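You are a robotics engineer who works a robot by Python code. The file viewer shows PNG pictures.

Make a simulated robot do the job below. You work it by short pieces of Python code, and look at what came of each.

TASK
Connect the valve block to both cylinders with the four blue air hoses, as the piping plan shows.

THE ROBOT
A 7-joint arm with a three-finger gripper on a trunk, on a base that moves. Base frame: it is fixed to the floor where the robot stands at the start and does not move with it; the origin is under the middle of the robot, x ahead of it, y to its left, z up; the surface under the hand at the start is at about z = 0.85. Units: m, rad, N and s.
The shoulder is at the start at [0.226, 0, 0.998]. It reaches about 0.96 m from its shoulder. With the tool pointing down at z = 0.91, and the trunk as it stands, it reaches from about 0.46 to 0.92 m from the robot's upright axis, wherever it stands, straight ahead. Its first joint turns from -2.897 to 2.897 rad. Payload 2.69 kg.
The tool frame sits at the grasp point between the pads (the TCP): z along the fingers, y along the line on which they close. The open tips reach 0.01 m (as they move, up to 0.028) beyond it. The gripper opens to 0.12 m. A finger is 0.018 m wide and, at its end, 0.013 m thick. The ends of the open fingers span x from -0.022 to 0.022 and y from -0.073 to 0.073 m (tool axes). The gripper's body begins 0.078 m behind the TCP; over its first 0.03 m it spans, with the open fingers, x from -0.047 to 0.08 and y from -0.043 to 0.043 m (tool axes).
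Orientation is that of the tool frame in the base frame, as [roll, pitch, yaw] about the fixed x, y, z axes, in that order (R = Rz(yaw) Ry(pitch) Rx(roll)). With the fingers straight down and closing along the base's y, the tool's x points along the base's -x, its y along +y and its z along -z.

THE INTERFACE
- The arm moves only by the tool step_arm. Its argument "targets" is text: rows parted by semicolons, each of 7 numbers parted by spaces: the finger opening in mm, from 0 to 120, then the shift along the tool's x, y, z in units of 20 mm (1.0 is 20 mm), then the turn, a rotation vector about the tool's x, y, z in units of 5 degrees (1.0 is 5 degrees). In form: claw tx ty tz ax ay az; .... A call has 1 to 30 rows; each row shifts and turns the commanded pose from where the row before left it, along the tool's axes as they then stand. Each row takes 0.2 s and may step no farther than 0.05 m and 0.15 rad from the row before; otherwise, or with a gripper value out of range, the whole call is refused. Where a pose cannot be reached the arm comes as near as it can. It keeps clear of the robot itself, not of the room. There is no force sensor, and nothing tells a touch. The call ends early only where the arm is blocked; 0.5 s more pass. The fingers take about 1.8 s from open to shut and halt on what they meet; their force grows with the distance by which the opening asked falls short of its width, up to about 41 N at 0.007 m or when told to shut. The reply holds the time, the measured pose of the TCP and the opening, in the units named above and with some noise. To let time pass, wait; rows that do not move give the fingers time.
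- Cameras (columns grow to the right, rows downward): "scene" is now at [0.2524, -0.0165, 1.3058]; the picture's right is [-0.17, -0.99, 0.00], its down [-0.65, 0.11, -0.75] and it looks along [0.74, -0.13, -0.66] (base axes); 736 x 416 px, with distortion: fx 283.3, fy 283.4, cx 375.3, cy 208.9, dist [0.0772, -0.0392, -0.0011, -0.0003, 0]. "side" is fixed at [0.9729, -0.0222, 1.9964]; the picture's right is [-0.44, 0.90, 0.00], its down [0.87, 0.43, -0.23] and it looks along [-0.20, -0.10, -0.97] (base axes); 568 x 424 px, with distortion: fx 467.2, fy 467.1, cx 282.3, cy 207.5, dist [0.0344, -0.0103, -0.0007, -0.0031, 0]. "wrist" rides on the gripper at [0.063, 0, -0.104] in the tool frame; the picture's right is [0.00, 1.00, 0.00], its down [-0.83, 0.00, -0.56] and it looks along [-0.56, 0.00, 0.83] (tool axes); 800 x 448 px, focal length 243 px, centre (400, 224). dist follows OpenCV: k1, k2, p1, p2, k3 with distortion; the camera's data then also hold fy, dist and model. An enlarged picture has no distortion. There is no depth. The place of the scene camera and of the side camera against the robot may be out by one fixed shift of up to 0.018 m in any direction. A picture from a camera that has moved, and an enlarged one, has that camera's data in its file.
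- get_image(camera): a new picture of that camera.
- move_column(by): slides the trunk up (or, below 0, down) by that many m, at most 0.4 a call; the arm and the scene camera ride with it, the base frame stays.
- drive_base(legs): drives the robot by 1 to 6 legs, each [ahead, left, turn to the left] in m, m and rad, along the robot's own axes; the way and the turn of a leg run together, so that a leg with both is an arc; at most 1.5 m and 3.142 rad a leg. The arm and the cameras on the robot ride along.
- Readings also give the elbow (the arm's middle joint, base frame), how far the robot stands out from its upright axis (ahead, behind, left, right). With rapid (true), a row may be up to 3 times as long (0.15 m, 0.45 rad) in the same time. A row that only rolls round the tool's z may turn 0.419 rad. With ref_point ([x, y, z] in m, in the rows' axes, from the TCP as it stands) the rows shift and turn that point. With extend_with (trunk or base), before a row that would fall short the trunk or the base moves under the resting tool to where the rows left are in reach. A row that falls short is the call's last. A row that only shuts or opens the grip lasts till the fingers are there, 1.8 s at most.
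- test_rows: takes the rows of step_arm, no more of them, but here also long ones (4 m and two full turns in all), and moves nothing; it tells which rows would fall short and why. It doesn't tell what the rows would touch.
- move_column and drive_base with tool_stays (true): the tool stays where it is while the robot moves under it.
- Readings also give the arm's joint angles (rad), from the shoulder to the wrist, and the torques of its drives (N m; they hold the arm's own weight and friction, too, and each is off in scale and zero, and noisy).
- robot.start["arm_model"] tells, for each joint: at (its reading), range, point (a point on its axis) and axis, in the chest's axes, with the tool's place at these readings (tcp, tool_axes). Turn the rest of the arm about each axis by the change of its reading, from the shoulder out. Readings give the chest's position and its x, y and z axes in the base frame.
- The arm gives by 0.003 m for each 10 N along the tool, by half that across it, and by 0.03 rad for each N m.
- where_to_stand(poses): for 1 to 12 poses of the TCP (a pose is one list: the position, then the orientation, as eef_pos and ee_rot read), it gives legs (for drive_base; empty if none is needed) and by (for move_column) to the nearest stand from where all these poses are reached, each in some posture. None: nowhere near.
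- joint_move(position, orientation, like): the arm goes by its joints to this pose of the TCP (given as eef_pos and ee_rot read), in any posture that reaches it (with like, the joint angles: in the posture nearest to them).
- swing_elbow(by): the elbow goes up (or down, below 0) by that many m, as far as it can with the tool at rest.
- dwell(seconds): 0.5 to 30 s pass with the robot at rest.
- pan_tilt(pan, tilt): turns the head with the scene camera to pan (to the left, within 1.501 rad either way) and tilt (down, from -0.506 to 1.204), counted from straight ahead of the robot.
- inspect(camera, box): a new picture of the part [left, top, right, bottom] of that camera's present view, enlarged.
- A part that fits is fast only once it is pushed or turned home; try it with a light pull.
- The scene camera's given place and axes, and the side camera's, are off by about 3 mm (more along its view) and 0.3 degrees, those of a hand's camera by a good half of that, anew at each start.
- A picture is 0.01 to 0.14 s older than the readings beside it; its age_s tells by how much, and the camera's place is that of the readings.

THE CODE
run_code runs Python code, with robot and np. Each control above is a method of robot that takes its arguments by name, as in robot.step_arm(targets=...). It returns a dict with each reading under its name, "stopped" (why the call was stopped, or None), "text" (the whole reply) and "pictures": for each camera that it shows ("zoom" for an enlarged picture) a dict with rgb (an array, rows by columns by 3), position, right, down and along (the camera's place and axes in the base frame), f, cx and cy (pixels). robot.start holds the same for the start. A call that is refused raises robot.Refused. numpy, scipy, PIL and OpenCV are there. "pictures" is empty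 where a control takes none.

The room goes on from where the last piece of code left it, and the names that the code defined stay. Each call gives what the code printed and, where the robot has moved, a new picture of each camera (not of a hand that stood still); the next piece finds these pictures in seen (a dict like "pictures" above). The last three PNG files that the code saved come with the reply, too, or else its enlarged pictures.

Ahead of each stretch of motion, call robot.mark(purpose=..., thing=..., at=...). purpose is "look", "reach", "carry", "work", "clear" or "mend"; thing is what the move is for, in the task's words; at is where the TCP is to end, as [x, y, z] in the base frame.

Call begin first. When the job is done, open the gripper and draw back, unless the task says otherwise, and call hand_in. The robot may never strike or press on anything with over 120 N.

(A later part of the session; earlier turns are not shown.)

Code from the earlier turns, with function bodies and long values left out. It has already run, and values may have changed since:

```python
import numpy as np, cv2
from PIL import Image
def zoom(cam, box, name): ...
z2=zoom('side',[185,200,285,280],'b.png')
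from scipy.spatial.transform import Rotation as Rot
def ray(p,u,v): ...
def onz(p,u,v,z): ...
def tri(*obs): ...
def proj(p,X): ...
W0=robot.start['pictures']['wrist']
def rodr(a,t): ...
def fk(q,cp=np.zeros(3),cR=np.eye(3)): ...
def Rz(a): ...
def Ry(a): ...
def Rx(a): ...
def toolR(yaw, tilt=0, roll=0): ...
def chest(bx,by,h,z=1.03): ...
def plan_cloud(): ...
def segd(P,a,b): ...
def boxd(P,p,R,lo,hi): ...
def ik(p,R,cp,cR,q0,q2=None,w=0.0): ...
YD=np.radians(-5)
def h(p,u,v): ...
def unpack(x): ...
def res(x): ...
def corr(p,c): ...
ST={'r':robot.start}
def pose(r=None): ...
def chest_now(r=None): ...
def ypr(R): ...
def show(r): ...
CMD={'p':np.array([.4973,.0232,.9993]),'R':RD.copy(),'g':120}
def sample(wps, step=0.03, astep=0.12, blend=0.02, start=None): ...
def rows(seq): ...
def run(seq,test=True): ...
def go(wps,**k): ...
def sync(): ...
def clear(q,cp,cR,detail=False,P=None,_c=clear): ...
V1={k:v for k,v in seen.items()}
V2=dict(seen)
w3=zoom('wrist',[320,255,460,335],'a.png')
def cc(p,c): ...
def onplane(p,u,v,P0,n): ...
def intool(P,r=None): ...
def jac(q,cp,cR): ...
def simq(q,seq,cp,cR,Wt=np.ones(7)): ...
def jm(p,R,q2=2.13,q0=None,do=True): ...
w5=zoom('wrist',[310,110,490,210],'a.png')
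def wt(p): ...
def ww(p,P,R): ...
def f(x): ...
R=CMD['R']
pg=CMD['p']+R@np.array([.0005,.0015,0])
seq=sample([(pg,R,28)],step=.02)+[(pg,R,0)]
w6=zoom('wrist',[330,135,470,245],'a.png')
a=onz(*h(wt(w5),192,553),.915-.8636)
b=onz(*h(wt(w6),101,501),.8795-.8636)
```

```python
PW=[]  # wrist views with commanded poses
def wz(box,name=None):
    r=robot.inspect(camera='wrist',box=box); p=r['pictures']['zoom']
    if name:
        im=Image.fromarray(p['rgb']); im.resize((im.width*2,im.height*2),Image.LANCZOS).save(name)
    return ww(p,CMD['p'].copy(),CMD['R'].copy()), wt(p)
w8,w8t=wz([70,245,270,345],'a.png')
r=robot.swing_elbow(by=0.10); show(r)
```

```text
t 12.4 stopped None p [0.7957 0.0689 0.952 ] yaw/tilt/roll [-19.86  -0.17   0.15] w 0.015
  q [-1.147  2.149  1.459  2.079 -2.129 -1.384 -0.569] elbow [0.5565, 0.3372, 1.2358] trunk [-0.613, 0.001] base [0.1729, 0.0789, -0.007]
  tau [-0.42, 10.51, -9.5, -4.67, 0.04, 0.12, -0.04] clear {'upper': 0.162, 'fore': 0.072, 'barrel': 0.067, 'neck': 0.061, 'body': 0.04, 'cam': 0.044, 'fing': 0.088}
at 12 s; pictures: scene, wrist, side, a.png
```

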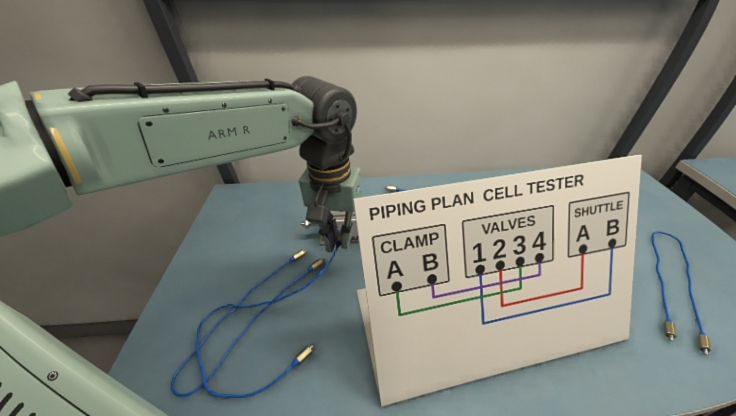

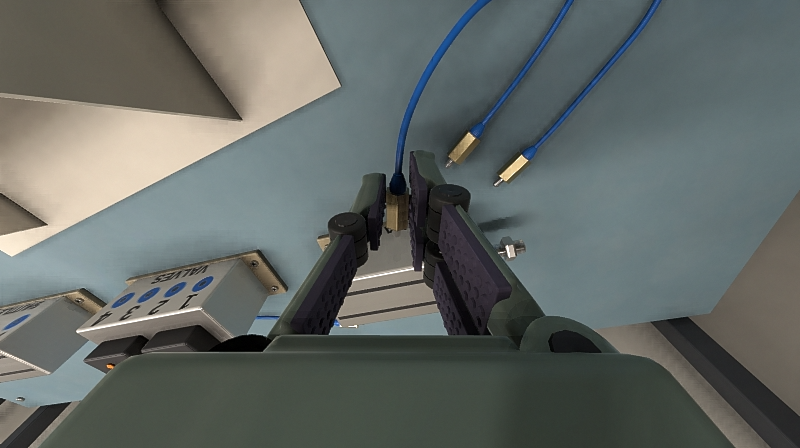

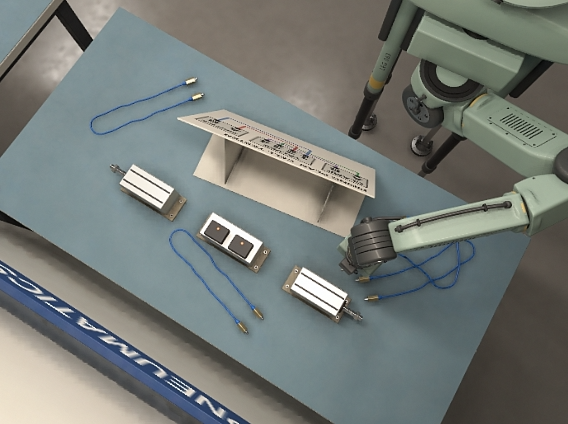

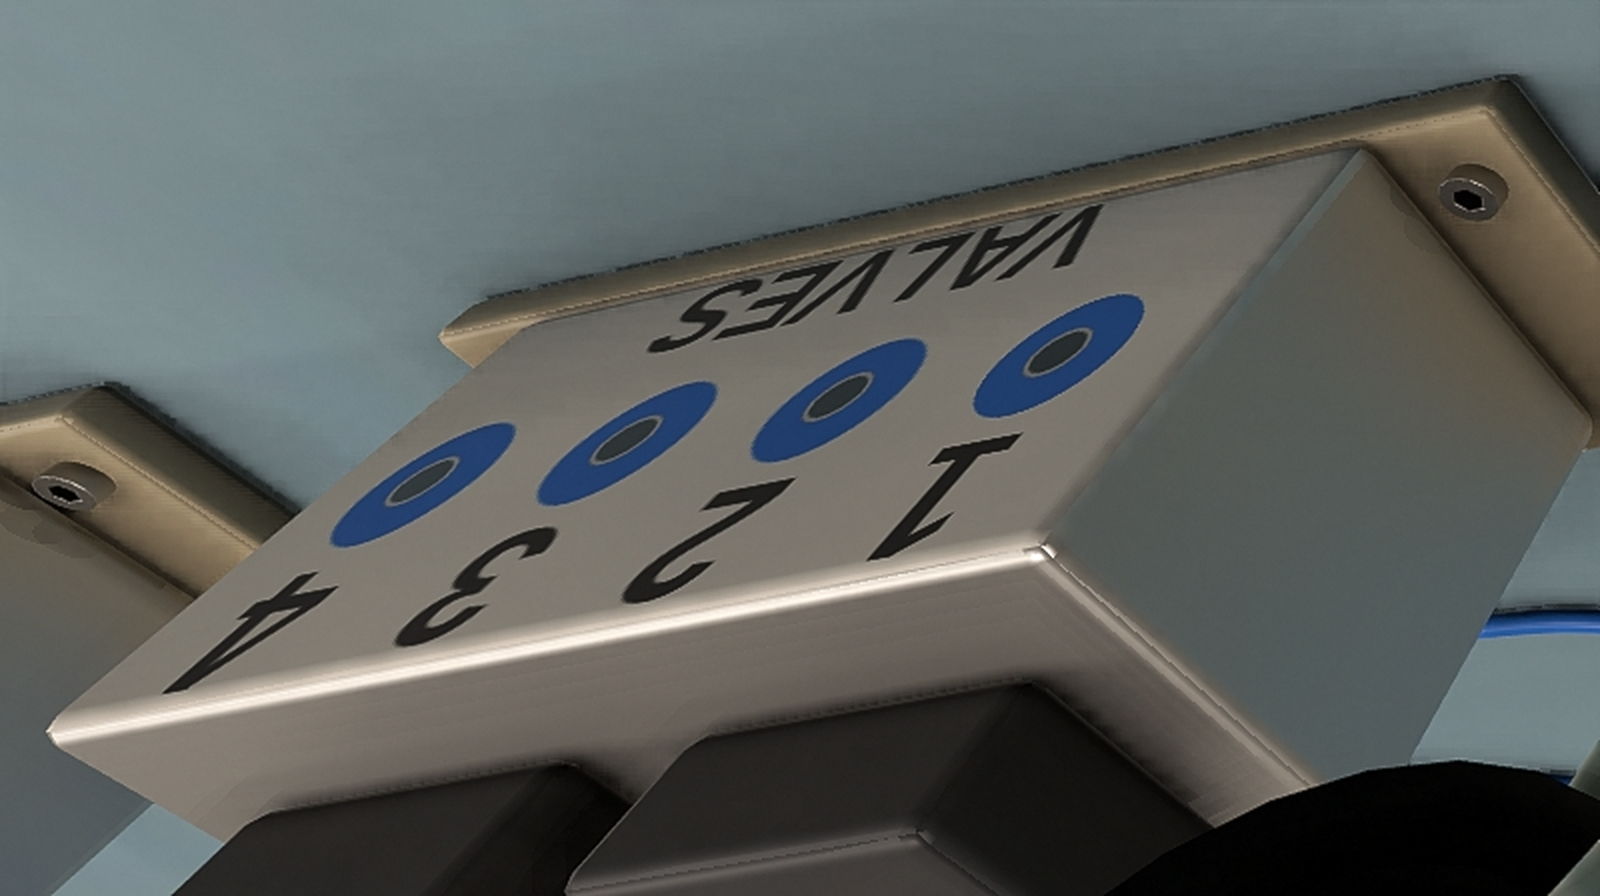

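```python
ND=np.array([np.cos(YD),np.sin(YD),0]); TD=np.array([-np.sin(YD),np.cos(YD),0])
P0=np.array([.8464,-.1121,0])+ND*.0025
for n,(u,v) in zip('1234',[(1059,353),(839,398),(627,441),(423,482)]):
    print(n,onz(*h(w8,u,v),.889),onplane(*h(w8,u,v),P0,ND))
print(tri(h(w8,1043,548),h(cc(z2,'s'),862,445)),tri(h(w8,50,733),h(cc(z2,'s'),335,127)),tri(h(w8,1467,199),h(cc(z2,'s'),885,550)))
cp,cR=chest_now(); q=np.array(ST['r']['joint angles'])
seq=sample([([0.805,-0.11,0.945],toolR(YD),0)])
for x in simq(q,seq,cp,cR): print(x.round(2),round(clear(x,cp,cR),3))
r=run(seq)
```

```text
1 [ 0.8404 -0.1495  0.889 ] [ 0.8447 -0.1598  0.882 ]
2 [ 0.8374 -0.1813  0.889 ] [ 0.8418 -0.1932  0.8818]
3 [ 0.8345 -0.2131  0.889 ] [ 0.8389 -0.2269  0.8815]
4 [ 0.8314 -0.2447  0.889 ] [ 0.8359 -0.2607  0.8812]
(array([ 0.8447, -0.1312,  0.9186]), [0.0006, 0.0006]) (array([ 0.8325, -0.269 ,  0.9182]), [0.0001, 0.0001]) (array([ 0.8562, -0.1222,  0.8558]), [0.0, 0.0])
[-1.11  2.16  1.47  2.08 -2.13 -1.37 -0.61] 0.034
[-1.04  2.16  1.49  2.07 -2.14 -1.36 -0.7 ] 0.025
[-0.97  2.16  1.5   2.05 -2.14 -1.36 -0.8 ] 0.025
[-0.89  2.16  1.52  2.03 -2.14 -1.36 -0.89] 0.025
[-0.81  2.16  1.53  2.01 -2.13 -1.36 -0.97] 0.025
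[-0.73  2.16  1.56  1.97 -2.13 -1.36 -1.05] 0.026
[-0.65  2.16  1.58  1.94 -2.13 -1.36 -1.12] 0.026
[-0.61  2.16  1.59  1.92 -2.13 -1.36 -1.16] 0.027
t 14.6 stopped None p [ 0.8059 -0.1084  0.948 ] yaw/tilt/roll [-5.02 -0.11 -0.26] w 0.015
  q [-0.595  1.904  1.41   1.918 -1.936 -1.599 -1.274] elbow [0.6982, 0.2355, 1.1562] trunk [-0.613, 0.001] base [0.1729, 0.0789, -0.007]
  tau [0.47, 13.18, -10.04, -3.17, -0.02, 0.04, 0.02] clear {'upper': 0.106, 'fore': 0.033, 'barrel': 0.06, 'neck': 0.058, 'body': 0.049, 'cam': 0.025, 'fing': 0.075}
  err [0.0009 0.0016 0.003 ] [-0.27 -0.09 -0.02]
at 15 s; pictures: scene, wrist, side
```

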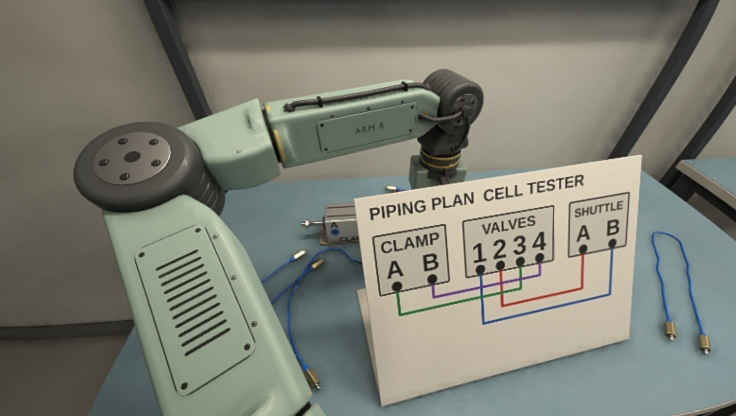

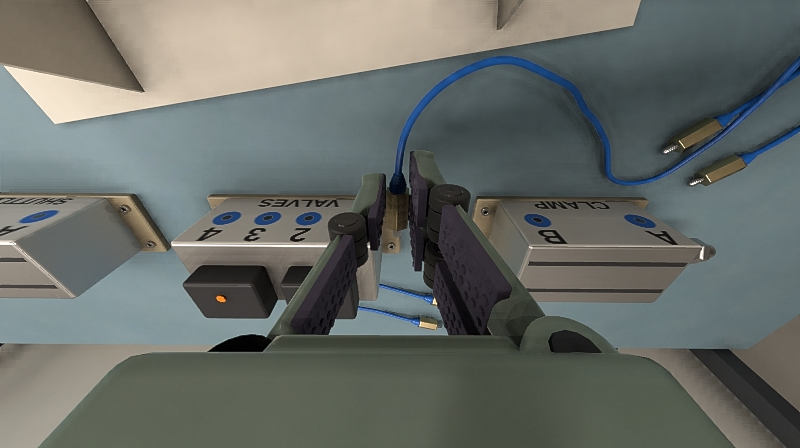

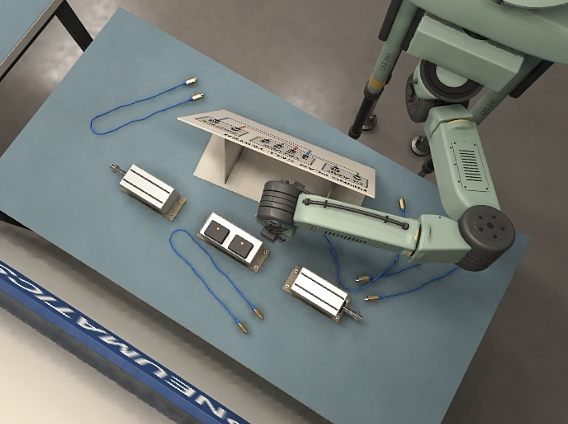

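```python
z10=zoom('side',[330,0,568,200],'a.png')
w9,w9t=wz([170,185,370,285],'b.png')
w10,w10t=wz([480,180,700,290],'c.png')
print(ST['r']['stands out'])
```

```text
[0.683, 0.306, 0.306, 0.306]
at 15 s; pictures: a.png, b.png, c.png
```

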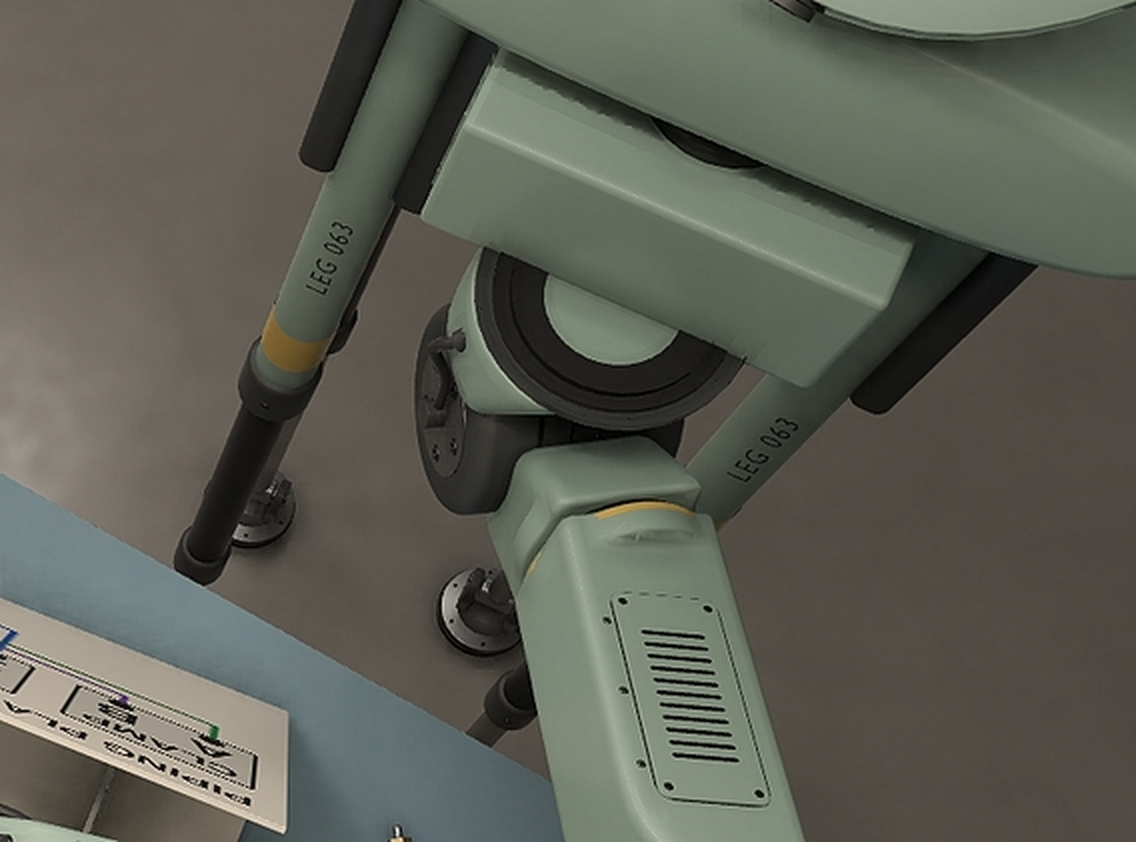

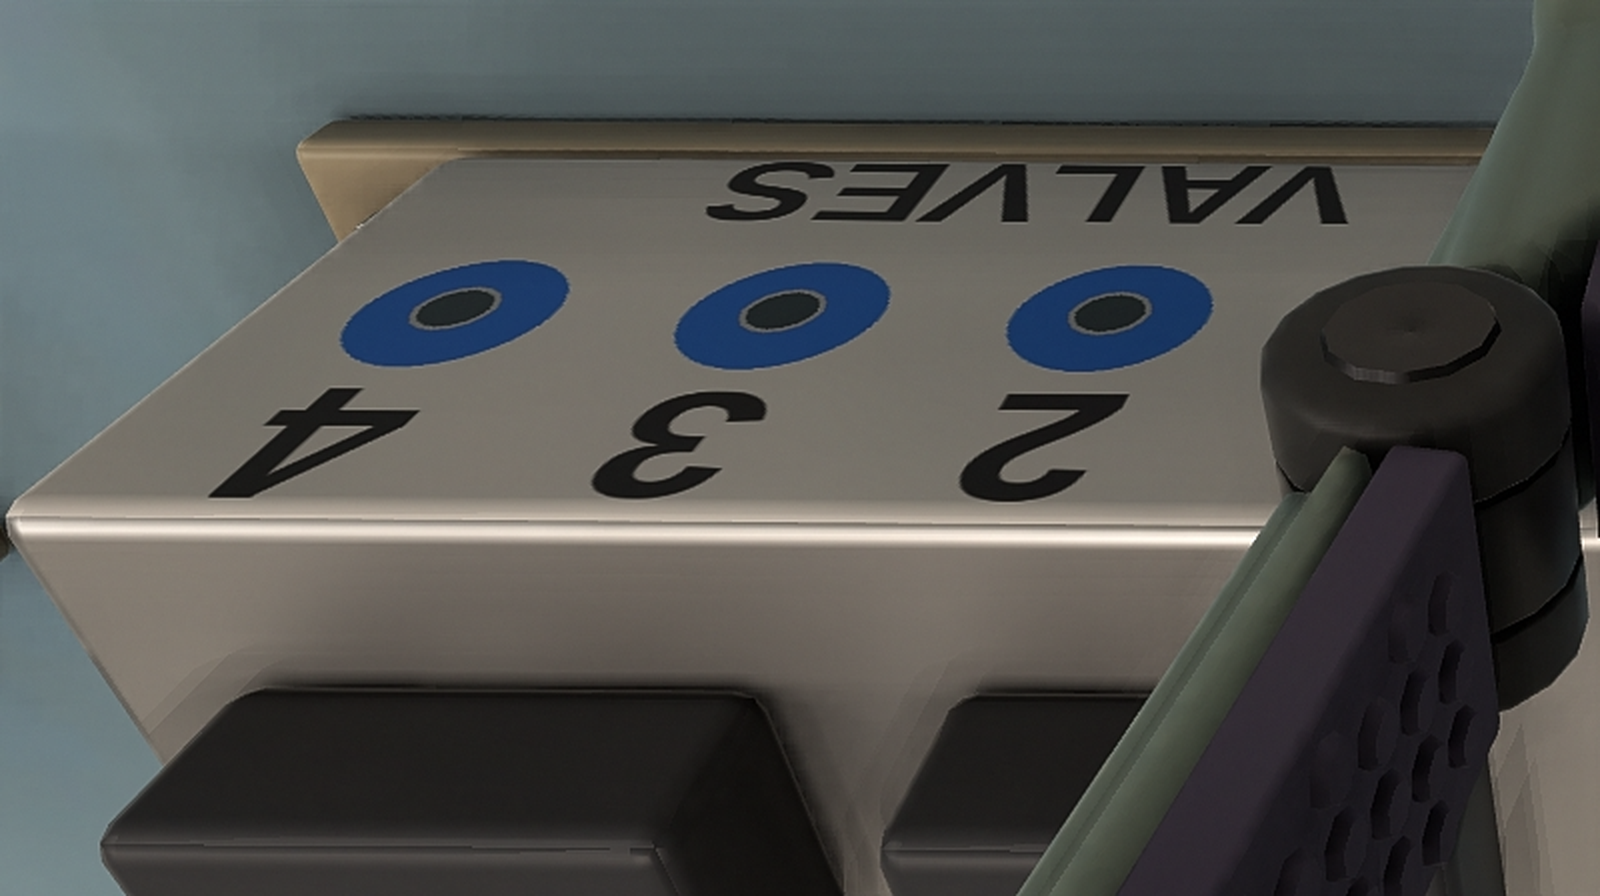

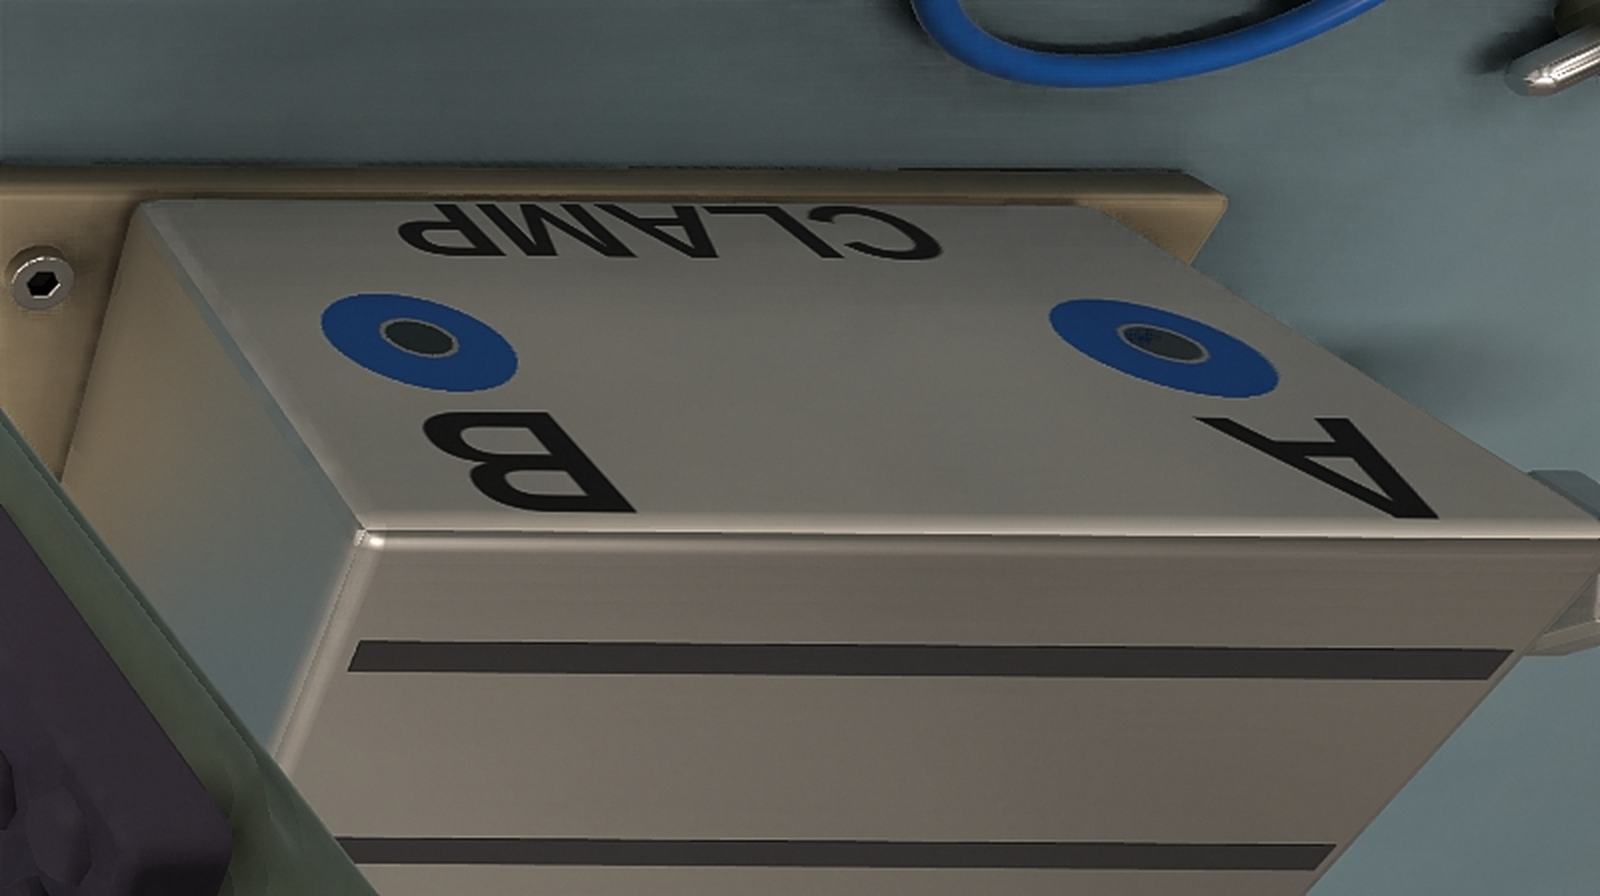

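```python
for n,a,b in [('2',(839,398),(1109,314)),('3',(627,441),(782,311)),('4',(423,482),(455,308))]:
    print(n,tri(h(w8,*a),h(w9,*b)))
w3b=ww(w3,*pose({'eef_pos':[0.6869,0.1851,1.0195],'ee_rot':Rot.from_matrix(toolR(np.radians(-40.3))).as_euler('xyz')}))
print('cA',tri(h(w3b,1140,381),h(w10,1163,344)),'cB',tri(h(w3b,638,609),h(w10,419,338)))
print('table legs',onz(W0,492,106,0),onz(W0,203,77,0),onz(W0,137,68,0),onz(V1['wrist'],477,39,0))
print('robot legs',onz(cc(z10,'s'),150,170,.72), tri(h(cc(z10,'s'),293,343),(V2['wrist'],0,0)) if 0 else '')
tg=dict(v4=([.795,-.253,.909],-5),v3=([.798,-.22,.909],-5),v1=([.804,-.155,.909],-5),cB=([.817,0,.909],-5),cA=([.826,0.08,.909],-5),h3a=([.806,.125,.879],-55),h4a=([.985,-.08,.879],62),h4b=([1.03,-.097,.879],62))
for st in [(0.173,0.079,0),(0.173,0.18,0),(0.23,0.15,0),(0.23,0.22,0),(0.27,0.15,0),(0.27,0.22,0),(0.27,0.28,0)]:
    cp,cR=chest(*st,z=1.035); out=[]
    q=np.array([-.3,1.9,1.5,1.7,-1.9,-1.5,-1.3])
    for n,(p,y) in tg.items():
        q,e=ik(np.array(p),toolR(np.radians(y)),cp,cR,q,q2=1.86)
        d=clear(q,cp,cR,True); out.append('%s u%.3f f%.3f%s q1 %.2f|'%(n,d['upper'],d['fore'],'' if e<1e-3 else ' X',q[0]))
    print(st,' '.join(out))
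```

```text
2 (array([ 0.8384, -0.1833,  0.8879]), [0.0003, 0.0003])
3 (array([ 0.8353, -0.2149,  0.8881]), [0.0003, 0.0003])
4 (array([ 0.8322, -0.2465,  0.8883]), [0.0003, 0.0003])
cA (array([0.8628, 0.076 , 0.8883]), [0.0003, 0.0003]) cB (array([ 0.8556, -0.0041,  0.8878]), [0.0002, 0.0002])
table legs [0.5821 0.4025 0.    ] [ 0.4863 -0.7455  0.    ] [ 0.4582 -0.9853  0.    ] [0.5905 0.4051 0.    ]
robot legs [ 0.2389 -0.0628  0.72  ] 
(0.173, 0.079, 0) v4 u-0.000 f0.014 q1 -0.18| v3 u0.027 f0.016 q1 -0.27| v1 u0.074 f0.019 q1 -0.45| cB u0.142 f0.042 q1 -0.87| cA u0.154 f0.079 q1 -1.06| h3a u0.158 f0.087 q1 -1.20| h4a u0.059 f0.074 q1 -0.40| h4b u0.018 f0.050 q1 -0.24|
(0.173, 0.18, 0) v4 u0.012 f0.008 q1 0.12| v3 u0.042 f0.018 q1 0.02| v1 u0.097 f0.030 q1 -0.17| cB u0.184 f0.056 q1 -0.60| cA u0.197 f0.087 q1 -0.81| h3a u0.198 f0.088 q1 -0.95| h4a u0.090 f0.091 q1 -0.14| h4b u0.034 f0.051 q1 0.05|
(0.23, 0.15, 0) v4 u0.019 f0.037 q1 0.02| v3 u0.042 f0.042 q1 -0.08| v1 u0.084 f0.051 q1 -0.27| cB u0.138 f0.063 q1 -0.73| cA u0.140 f0.088 q1 -0.96| h3a u0.140 f0.088 q1 -1.12| h4a u0.095 f0.134 q1 -0.33| h4b u0.071 f0.125 q1 -0.20|
(0.23, 0.22, 0) v4 u0.032 f0.037 q1 0.22| v3 u0.060 f0.042 q1 0.13| v1 u0.109 f0.051 q1 -0.06| cB u0.182 f0.069 q1 -0.52| cA u0.187 f0.089 q1 -0.75| h3a u0.187 f0.088 q1 -0.91| h4a u0.128 f0.141 q1 -0.14| h4b u0.095 f0.126 q1 -0.00|
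(0.27, 0.15, 0) v4 u0.023 f0.037 q1 0.03| v3 u0.042 f0.042 q1 -0.07| v1 u0.076 f0.051 q1 -0.26| cB u0.113 f0.069 q1 -0.75| cA u0.113 f0.089 q1 -1.01| h3a u0.113 f0.088 q1 -1.18| h4a u0.092 f0.160 q1 -0.38| h4b u0.078 f0.162 q1 -0.28|
(0.27, 0.22, 0) v4 u0.044 f0.037 q1 0.23| v3 u0.068 f0.042 q1 0.13| v1 u0.110 f0.051 q1 -0.06| cB u0.164 f0.072 q1 -0.52| cA u0.165 f0.089 q1 -0.78| h3a u0.165 f0.088 q1 -0.94| h4a u0.135 f0.169 q1 -0.20| h4b u0.116 f0.168 q1 -0.08|
(0.27, 0.28, 0) v4 u0.050 f0.037 q1 0.41| v3 u0.079 f0.042 q1 0.31| v1 u0.130 f0.051 q1 0.12| cB u0.211 f0.072 q1 -0.34| cA u0.216 f0.089 q1 -0.59| h3a u0.216 f0.088 q1 -0.73| h4a u0.163 f0.170 q1 -0.02| h4b u0.135 f0.162 q1 0.10|
at 15 s; pictures: none, as the robot has not moved
```

```python
PORT={'4':np.array([.8322,-.2465,.888]),'3':np.array([.8353,-.2149,.888]),'2':np.array([.8384,-.1833,.888]),'1':np.array([.8414,-.1516,.888]),'cA':np.array([.8628,.076,.888]),'cB':np.array([.8556,-.0041,.888])}
r=robot.drive_base(legs=[[0.056,0.142,0.0]],tool_stays=True); show(r); print(r['text'][-200:]); print(pose()[0]-CMD['p'])
w11,w11t=wz([170,185,370,285],'b.png')
```

```text
t 18.3 stopped None p [ 0.8045 -0.1095  0.9474] yaw/tilt/roll [-4.96  0.11  0.15] w 0.015
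  q [-0.211  1.953  1.485  1.799 -1.962 -1.564 -1.522] elbow [0.7875, 0.2561, 1.1713] trunk [-0.612, 0.001] base [0.2271, 0.2162, -0.003]
  tau [0.01, 14.32, -10.63, -3.1, -0.02, 0.01, -0.04] clear {'upper': 0.139, 'fore': 0.07, 'barrel': 0.061, 'neck': 0.058, 'body': 0.049, 'cam': 0.025, 'fing': 0.075}
3]
stands out: [0.647, 0.306, 0.306, 0.37]
chest position: [0.3533, 0.2182, 1.0354]
chest axes: [[1.0, -0.0054, -0.0001], [0.0054, 1.0, 0.0002], [0.0001, -0.0002, 1.0]]
head pan, tilt: [-0.169, 0.717]
[-0.0005  0.0005  0.0024]
at 18 s; pictures: scene, wrist, side, b.png
```

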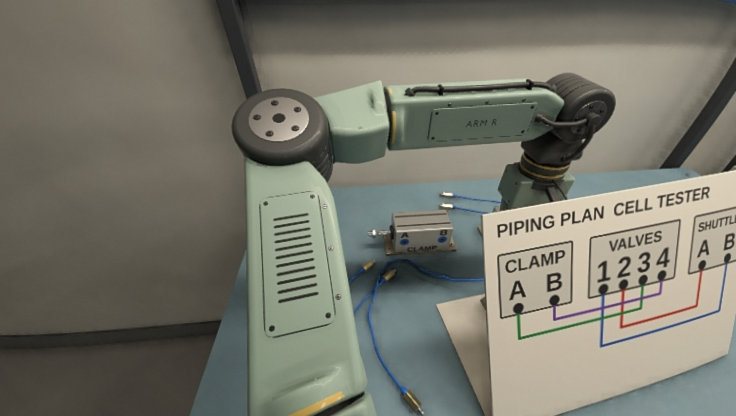

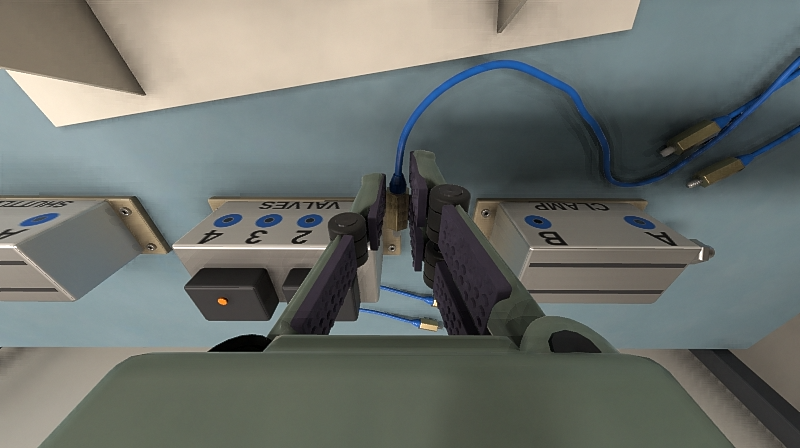

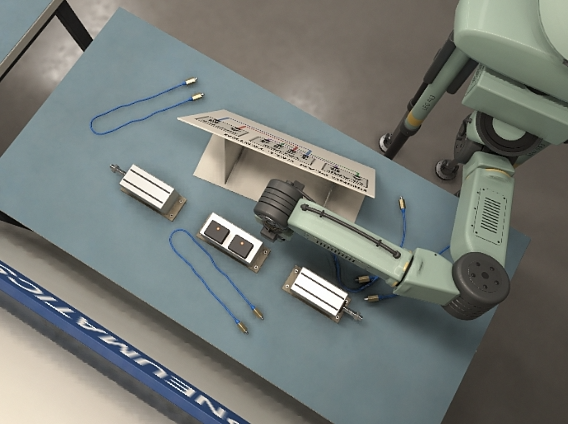

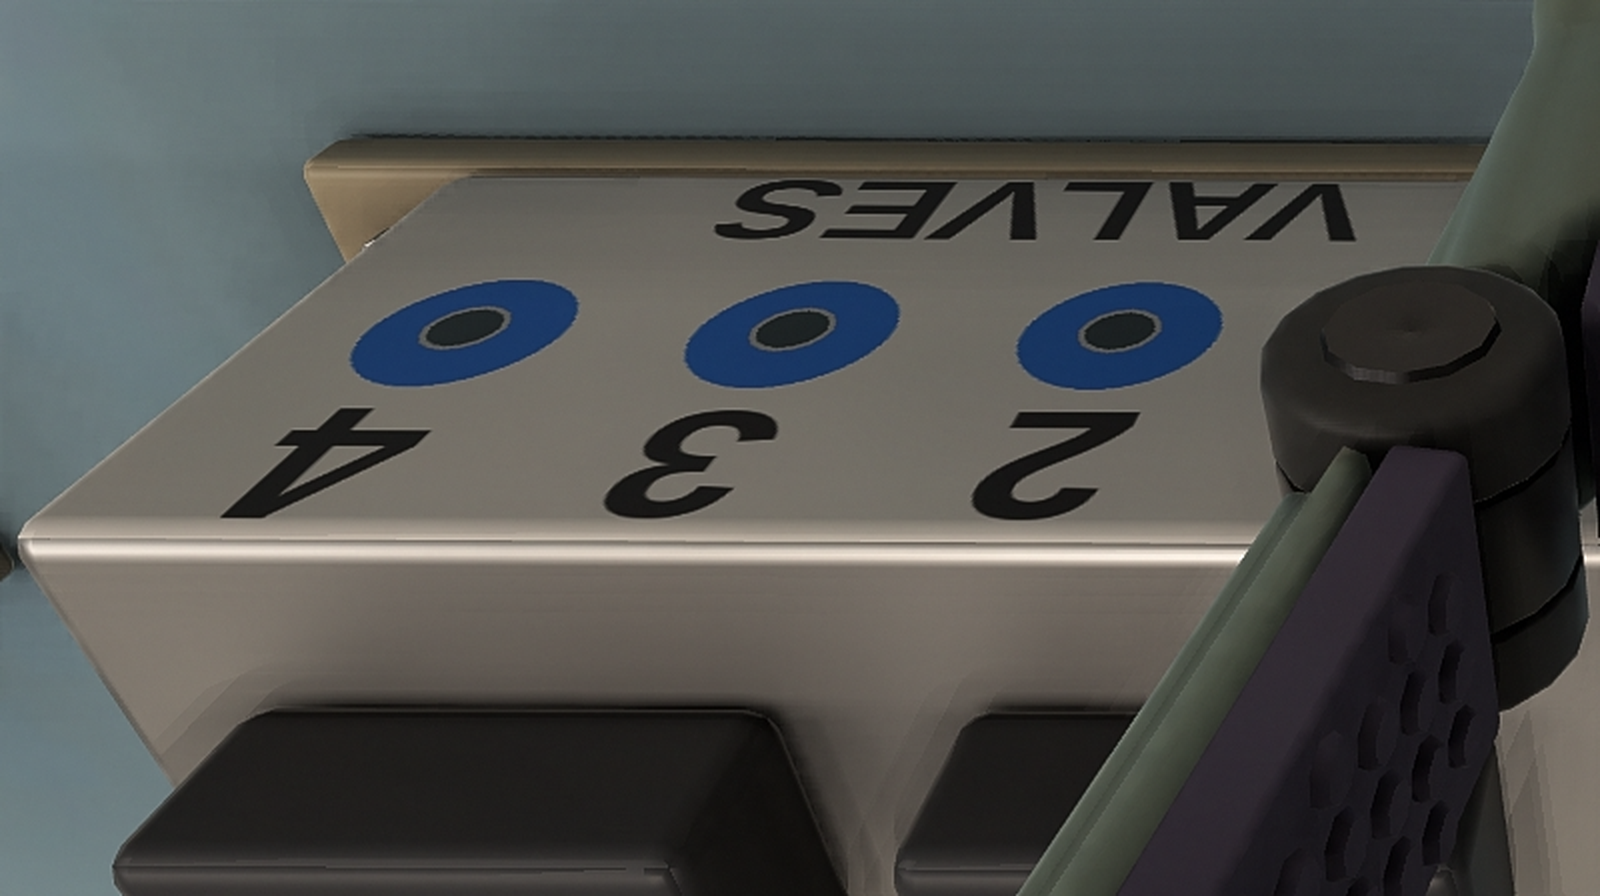

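```python
from scipy import ndimage as ndi
def rings(p,minpx=300):
    im=p['rgb'].astype(float); b=(im[...,2]-im[...,0])/(im[...,2]+im[...,0]+20)
    m=b>0.25; lab,n=ndi.label(m); out=[]
    for i in range(1,n+1):
        a=lab==i
        if a.sum()<minpx: continue
        hole=ndi.binary_fill_holes(a)&~a
        l2,n2=ndi.label(hole)
        if n2==0: continue
        sz=ndi.sum(hole,l2,range(1,n2+1)); hole=l2==(1+np.argmax(sz))
        if hole.sum()<0.05*a.sum(): continue
        v,u=ndi.center_of_mass(hole); out.append((round(u,2),round(v,2),int(hole.sum()),int(a.sum())))
    return sorted(out)
print(rings(w9),rings(w11))
for (u,v,_,_),(u2,v2,_,_),n in zip(rings(w9),rings(w11),'432'):
    print(n,onz(w9,u,v,.888),onz(w11,u2,v2,.888))
cp,cR=chest_now(); q=np.array(ST['r']['joint angles'])
P4=onz(w11,*rings(w11)[0][:2],.888)
pre=P4-ND*(.0329+.006)+TD*.0005+[0,0,.0232]
seq=sample([(pre+[0,0.03,0.022],toolR(YD),0),(pre,toolR(YD),0)],step=.025)
for (pp,RR,g) in seq:
    q,e=ik(pp,RR,cp,cR,q,q2=1.88); print(pp,clear(q,cp,cR,True))
```

```text
[(np.float64(227.08), np.float64(153.74), 706, 3322), (np.float64(390.81), np.float64(155.0), 702, 3326), (np.float64(554.4), np.float64(156.3), 700, 3352)] [(np.float64(231.88), np.float64(163.47), 708, 3345), (np.float64(395.77), np.float64(164.31), 702, 3352), (np.float64(559.42), np.float64(165.13), 704, 3345)]
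4 [ 0.8327 -0.2468  0.888 ] [ 0.8349 -0.247   0.888 ]
3 [ 0.8356 -0.2151  0.888 ] [ 0.8378 -0.2149  0.888 ]
2 [ 0.8386 -0.1832  0.888 ] [ 0.8407 -0.1829  0.888 ]
[ 0.804  -0.1217  0.9437] {'upper': 0.13, 'fore': 0.066, 'barrel': 0.056, 'neck': 0.056, 'body': 0.049, 'cam': 0.026, 'fing': 0.076}
[ 0.802 -0.145  0.941] {'upper': 0.114, 'fore': 0.063, 'barrel': 0.052, 'neck': 0.053, 'body': 0.048, 'cam': 0.024, 'fing': 0.084}
[ 0.8    -0.1683  0.9383] {'upper': 0.098, 'fore': 0.059, 'barrel': 0.048, 'neck': 0.05, 'body': 0.047, 'cam': 0.022, 'fing': 0.091}
[ 0.798  -0.1916  0.9357] {'upper': 0.08, 'fore': 0.055, 'barrel': 0.043, 'neck': 0.046, 'body': 0.045, 'cam': 0.021, 'fing': 0.069}
[ 0.7966 -0.2137  0.9297] {'upper': 0.063, 'fore': 0.05, 'barrel': 0.037, 'neck': 0.044, 'body': 0.046, 'cam': 0.022, 'fing': 0.051}
[ 0.7962 -0.2336  0.9182] {'upper': 0.047, 'fore': 0.043, 'barrel': 0.029, 'neck': 0.042, 'body': 0.043, 'cam': 0.027, 'fing': 0.037}
[ 0.7962 -0.2431  0.9112] {'upper': 0.039, 'fore': 0.04, 'barrel': 0.025, 'neck': 0.041, 'body': 0.037, 'cam': 0.029, 'fing': 0.032}
at 18 s; pictures: none, as the robot has not moved
```

```python
r=run(seq)
w12,w12t=wz([333,185,467,260],'a.png')
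w13,w13t=wz([380,200,600,300],'b.png')
print(rings(w12),rings(w13))
```

```text
t 20.2 stopped None p [ 0.7975 -0.2397  0.9119] yaw/tilt/roll [-4.96  0.11  0.15] w 0.015
  q [ 0.176  1.834  1.573  1.459 -1.833 -1.599 -1.557] elbow [0.7857, 0.122, 1.1292] trunk [-0.612, 0.001] base [0.2271, 0.2163, -0.003]
  tau [-0.51, 18.29, -11.2, -1.64, 0.1, 0.16, -0.12] clear {'upper': 0.041, 'fore': 0.041, 'barrel': 0.027, 'neck': 0.042, 'body': 0.039, 'cam': 0.029, 'fing': 0.033}
  err [0.0013 0.0034 0.0007] [0.16 0.1  0.04]
[(np.float64(365.82), np.float64(361.45), 2534, 12775)] [(np.float64(51.64), np.float64(207.53), 943, 4691), (np.float64(581.17), np.float64(209.81), 935, 4524)]
at 20 s; pictures: scene, wrist, side, a.png, b.png
```

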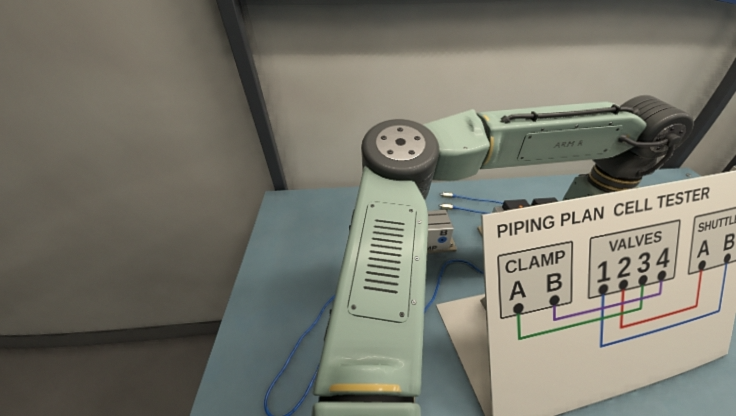

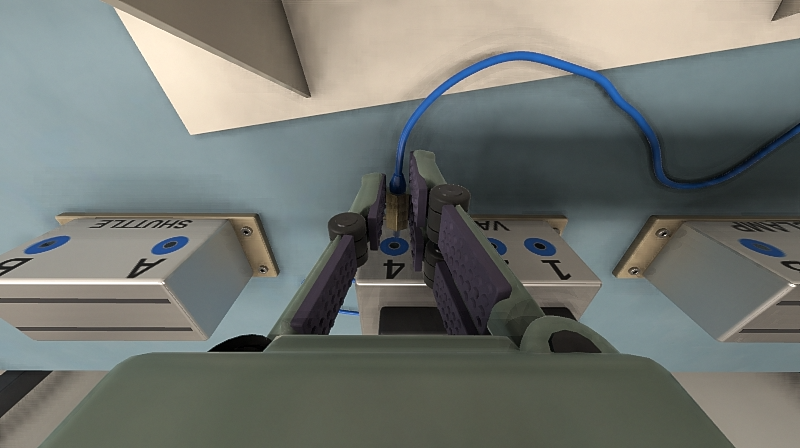

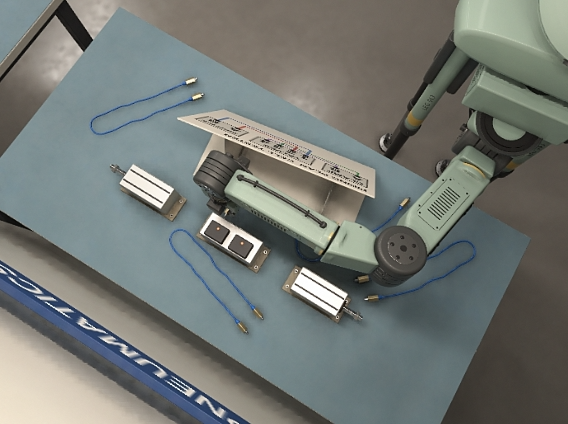

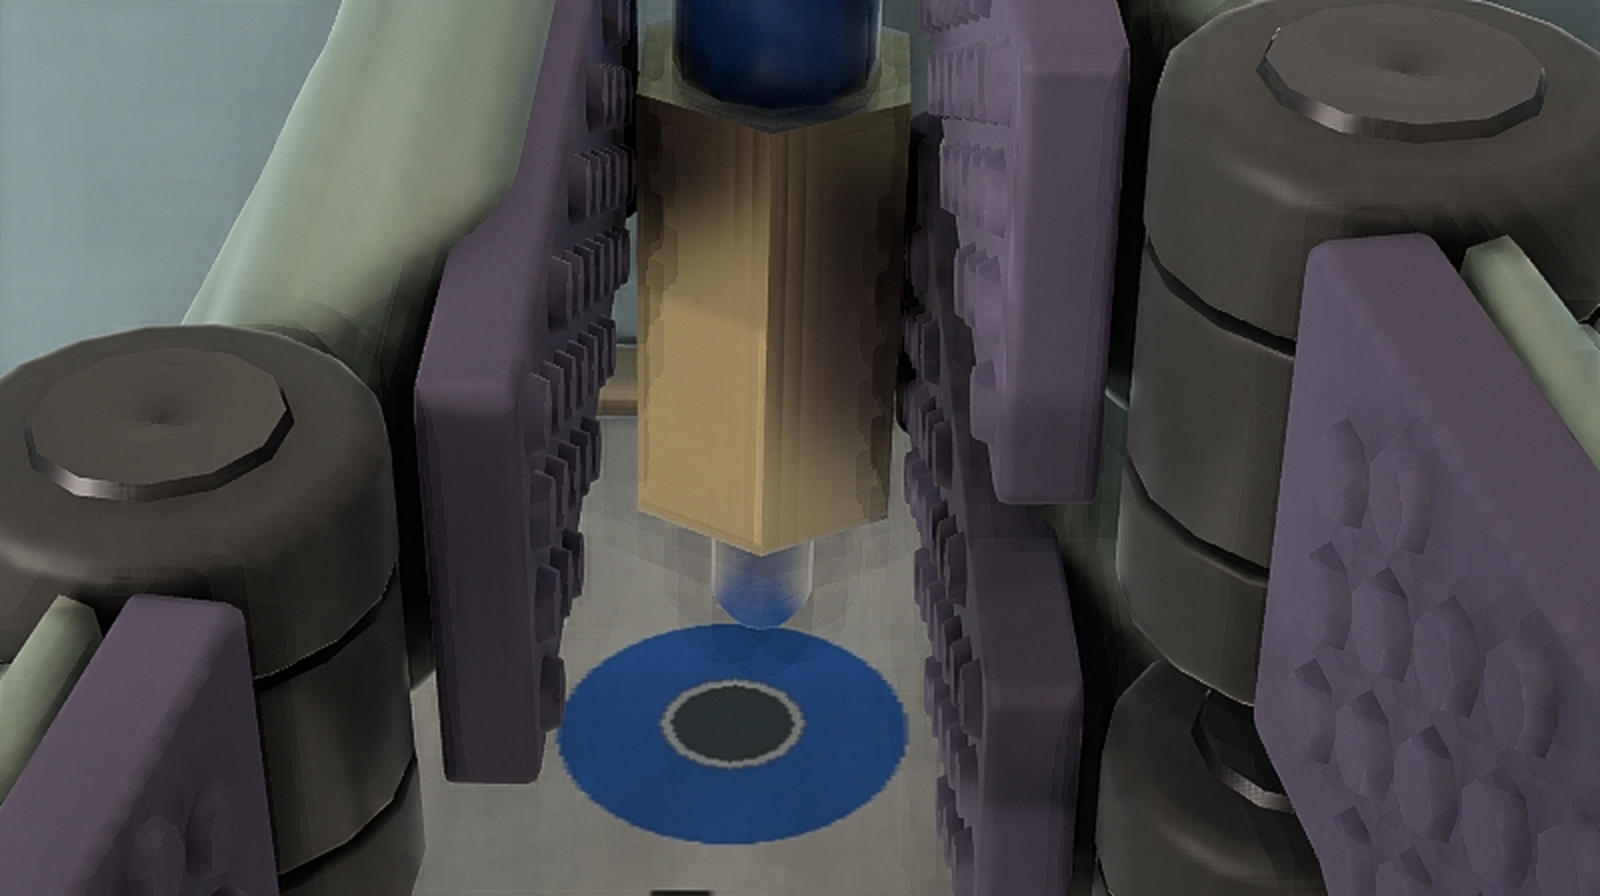

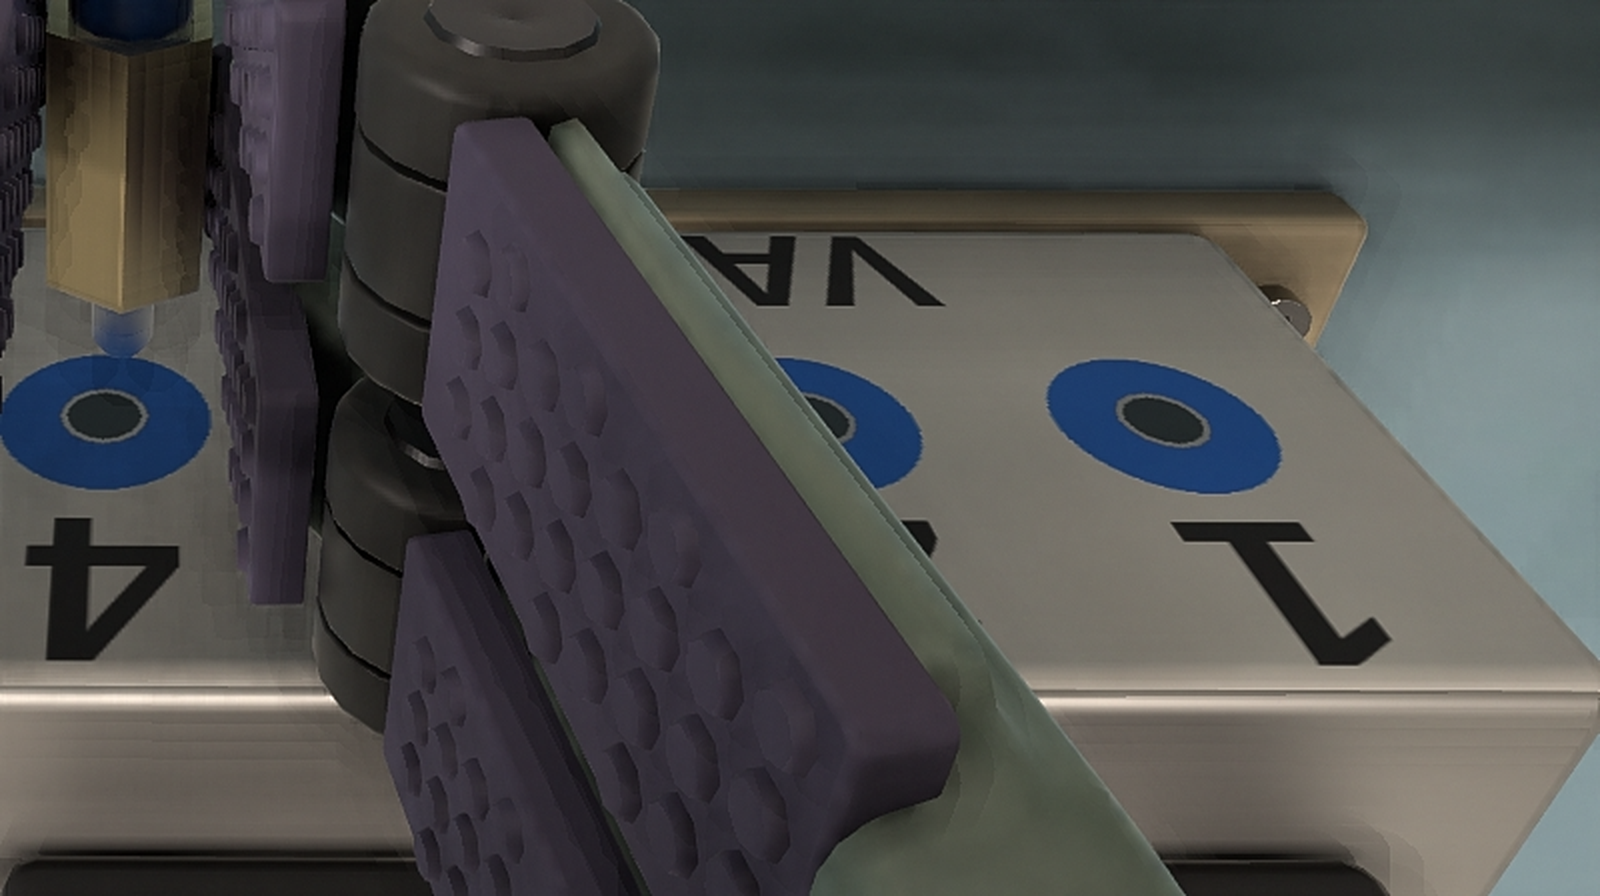

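```python
r4=rings(w13t)[0]; r1=rings(w13t)[1]
for zt in (.021,.022,.023,.024,.025):
    a=onz(w13t,*r4[:2],zt); b=onz(w13t,*r1[:2],zt); print(zt,a,b,np.linalg.norm(a-b), onz(w12t,*rings(w12t)[0][:2],zt))
print('tri',tri((w11,*rings(w11)[0][:2]),(w12,*rings(w12)[0][:2])))
for za in (.022,.0232):
  print(za,[onz(*h(w12t,u,v),za-dz) for u,v,dz in [(772,131,.0072),(762,555,.0072),(638,96,.0036),(910,103,.0036),(640,511,.0036),(887,517,.0036),(763,580,0)]])
# ring size
def ringfit(p,c,zt):
    im=p['rgb'].astype(float); b=(im[...,2]-im[...,0])/(im[...,2]+im[...,0]+20)
    lab,n=ndi.label(b>.25); m=ndi.binary_fill_holes(lab==np.bincount(lab[int(c[1])-25:int(c[1])+25,int(c[0])-50:int(c[0])+50].ravel())[1:].argmax()+1)
    P0=onz(p,c[0],c[1],zt); cs=max(cv2.findContours(m.astype(np.uint8),cv2.RETR_EXTERNAL,cv2.CHAIN_APPROX_NONE)[0],key=len)[:,0]
    P=np.array([onplane(p,u,v,P0,np.array([1.,0,0])) for u,v in cs]); rr=np.linalg.norm(P-P0,axis=1)
    return np.median(rr),np.percentile(rr,[10,90])
print(ringfit(w12t,rings(w12t)[0],.0232),ringfit(w13t,r1,.0232))
```

```text
0.021 [-0.0381 -0.0023  0.021 ] [-0.0382  0.0934  0.021 ] 0.0956442287739426 [-0.0381 -0.0022  0.021 ]
0.022 [-0.0389 -0.0023  0.022 ] [-0.039   0.0941  0.022 ] 0.09641071820837865 [-0.0389 -0.0023  0.022 ]
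0.023 [-0.0397 -0.0023  0.023 ] [-0.0398  0.0949  0.023 ] 0.09717720764281473 [-0.0397 -0.0023  0.023 ]
0.024 [-0.0405 -0.0024  0.024 ] [-0.0406  0.0956  0.024 ] 0.09794369707725081 [-0.0405 -0.0023  0.024 ]
0.025 [-0.0413 -0.0024  0.025 ] [-0.0414  0.0963  0.025 ] 0.09871018651168689 [-0.0413 -0.0023  0.025 ]
tri (array([ 0.8364, -0.2489,  0.8863]), [0.0005, 0.0005])
0.022 [array([0.0014, 0.0001, 0.0148]), array([-0.0223, -0.0004,  0.0148]), array([ 0.0014, -0.0062,  0.0184]), array([0.001 , 0.0065, 0.0184]), array([-0.0222, -0.0067,  0.0184]), array([-0.0225,  0.0059,  0.0184]), array([-0.0291, -0.0005,  0.022 ])]
0.0232 [array([0.0008, 0.0001, 0.016 ]), array([-0.0232, -0.0005,  0.016 ]), array([ 0.0008, -0.0063,  0.0196]), array([0.0004, 0.0066, 0.0196]), array([-0.023 , -0.0068,  0.0196]), array([-0.0233,  0.006 ,  0.0196]), array([-0.03  , -0.0005,  0.0232])]
(np.float64(0.009748305645962787), array([0.0092, 0.0105])) (np.float64(0.009567161878050451), array([0.0089, 0.01  ]))
at 20 s; pictures: none, as the robot has not moved
```

```python
def rel(d,dyaw=0,about=(-.033,0,.023),base=None):
    p,R=base or (CMD['p'],CMD['R']); a=p+R@np.array(about); Rn=Rz(np.radians(dyaw))@R
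    return a+R@np.array(d)-Rn@np.array(about), Rn
def tau(n=1): return np.array(ST['r']['joint torques'])
robot.mark(purpose='work',thing='first hose, push plug into valve port 4',at=[0.812,-0.246,0.912])
T0=tau()
p1,R1=rel([-.003,-.0018,-.0012],1.2); p2,_=rel([-.0085,-.0018,-.0012],1.2)
r=run([(p1,R1,0),((p1+p2)/2,R1,0),(p2,R1,0)])
w14,w14t=wz([333,185,467,260],'a.png')
w15,w15t=wz([380,200,600,300])
print(rings(w15t))
```

```text
t 21.0 stopped None p [ 0.8046 -0.244   0.9141] yaw/tilt/roll [-3.99  0.11  0.21] w 0.015
  q [ 0.192  1.833  1.574  1.419 -1.831 -1.607 -1.552] elbow [0.7887, 0.1157, 1.1257] trunk [-0.612, 0.001] base [0.2271, 0.2163, -0.003]
  tau [0.13, 18.21, -10.82, -2.8, 0.51, 0.34, 0.03] clear {'upper': 0.037, 'fore': 0.046, 'barrel': 0.033, 'neck': 0.048, 'body': 0.044, 'cam': 0.033, 'fing': 0.041}
  err [0.0001 0.0023 0.0017] [ 0.21  0.1  -0.19]
[(np.float64(75.15), np.float64(173.75), 494, 3833), (np.float64(426.29), np.float64(177.02), 904, 3913), (np.float64(603.14), np.float64(180.41), 897, 4283)]
at 21 s; pictures: scene, wrist, side, a.png
```

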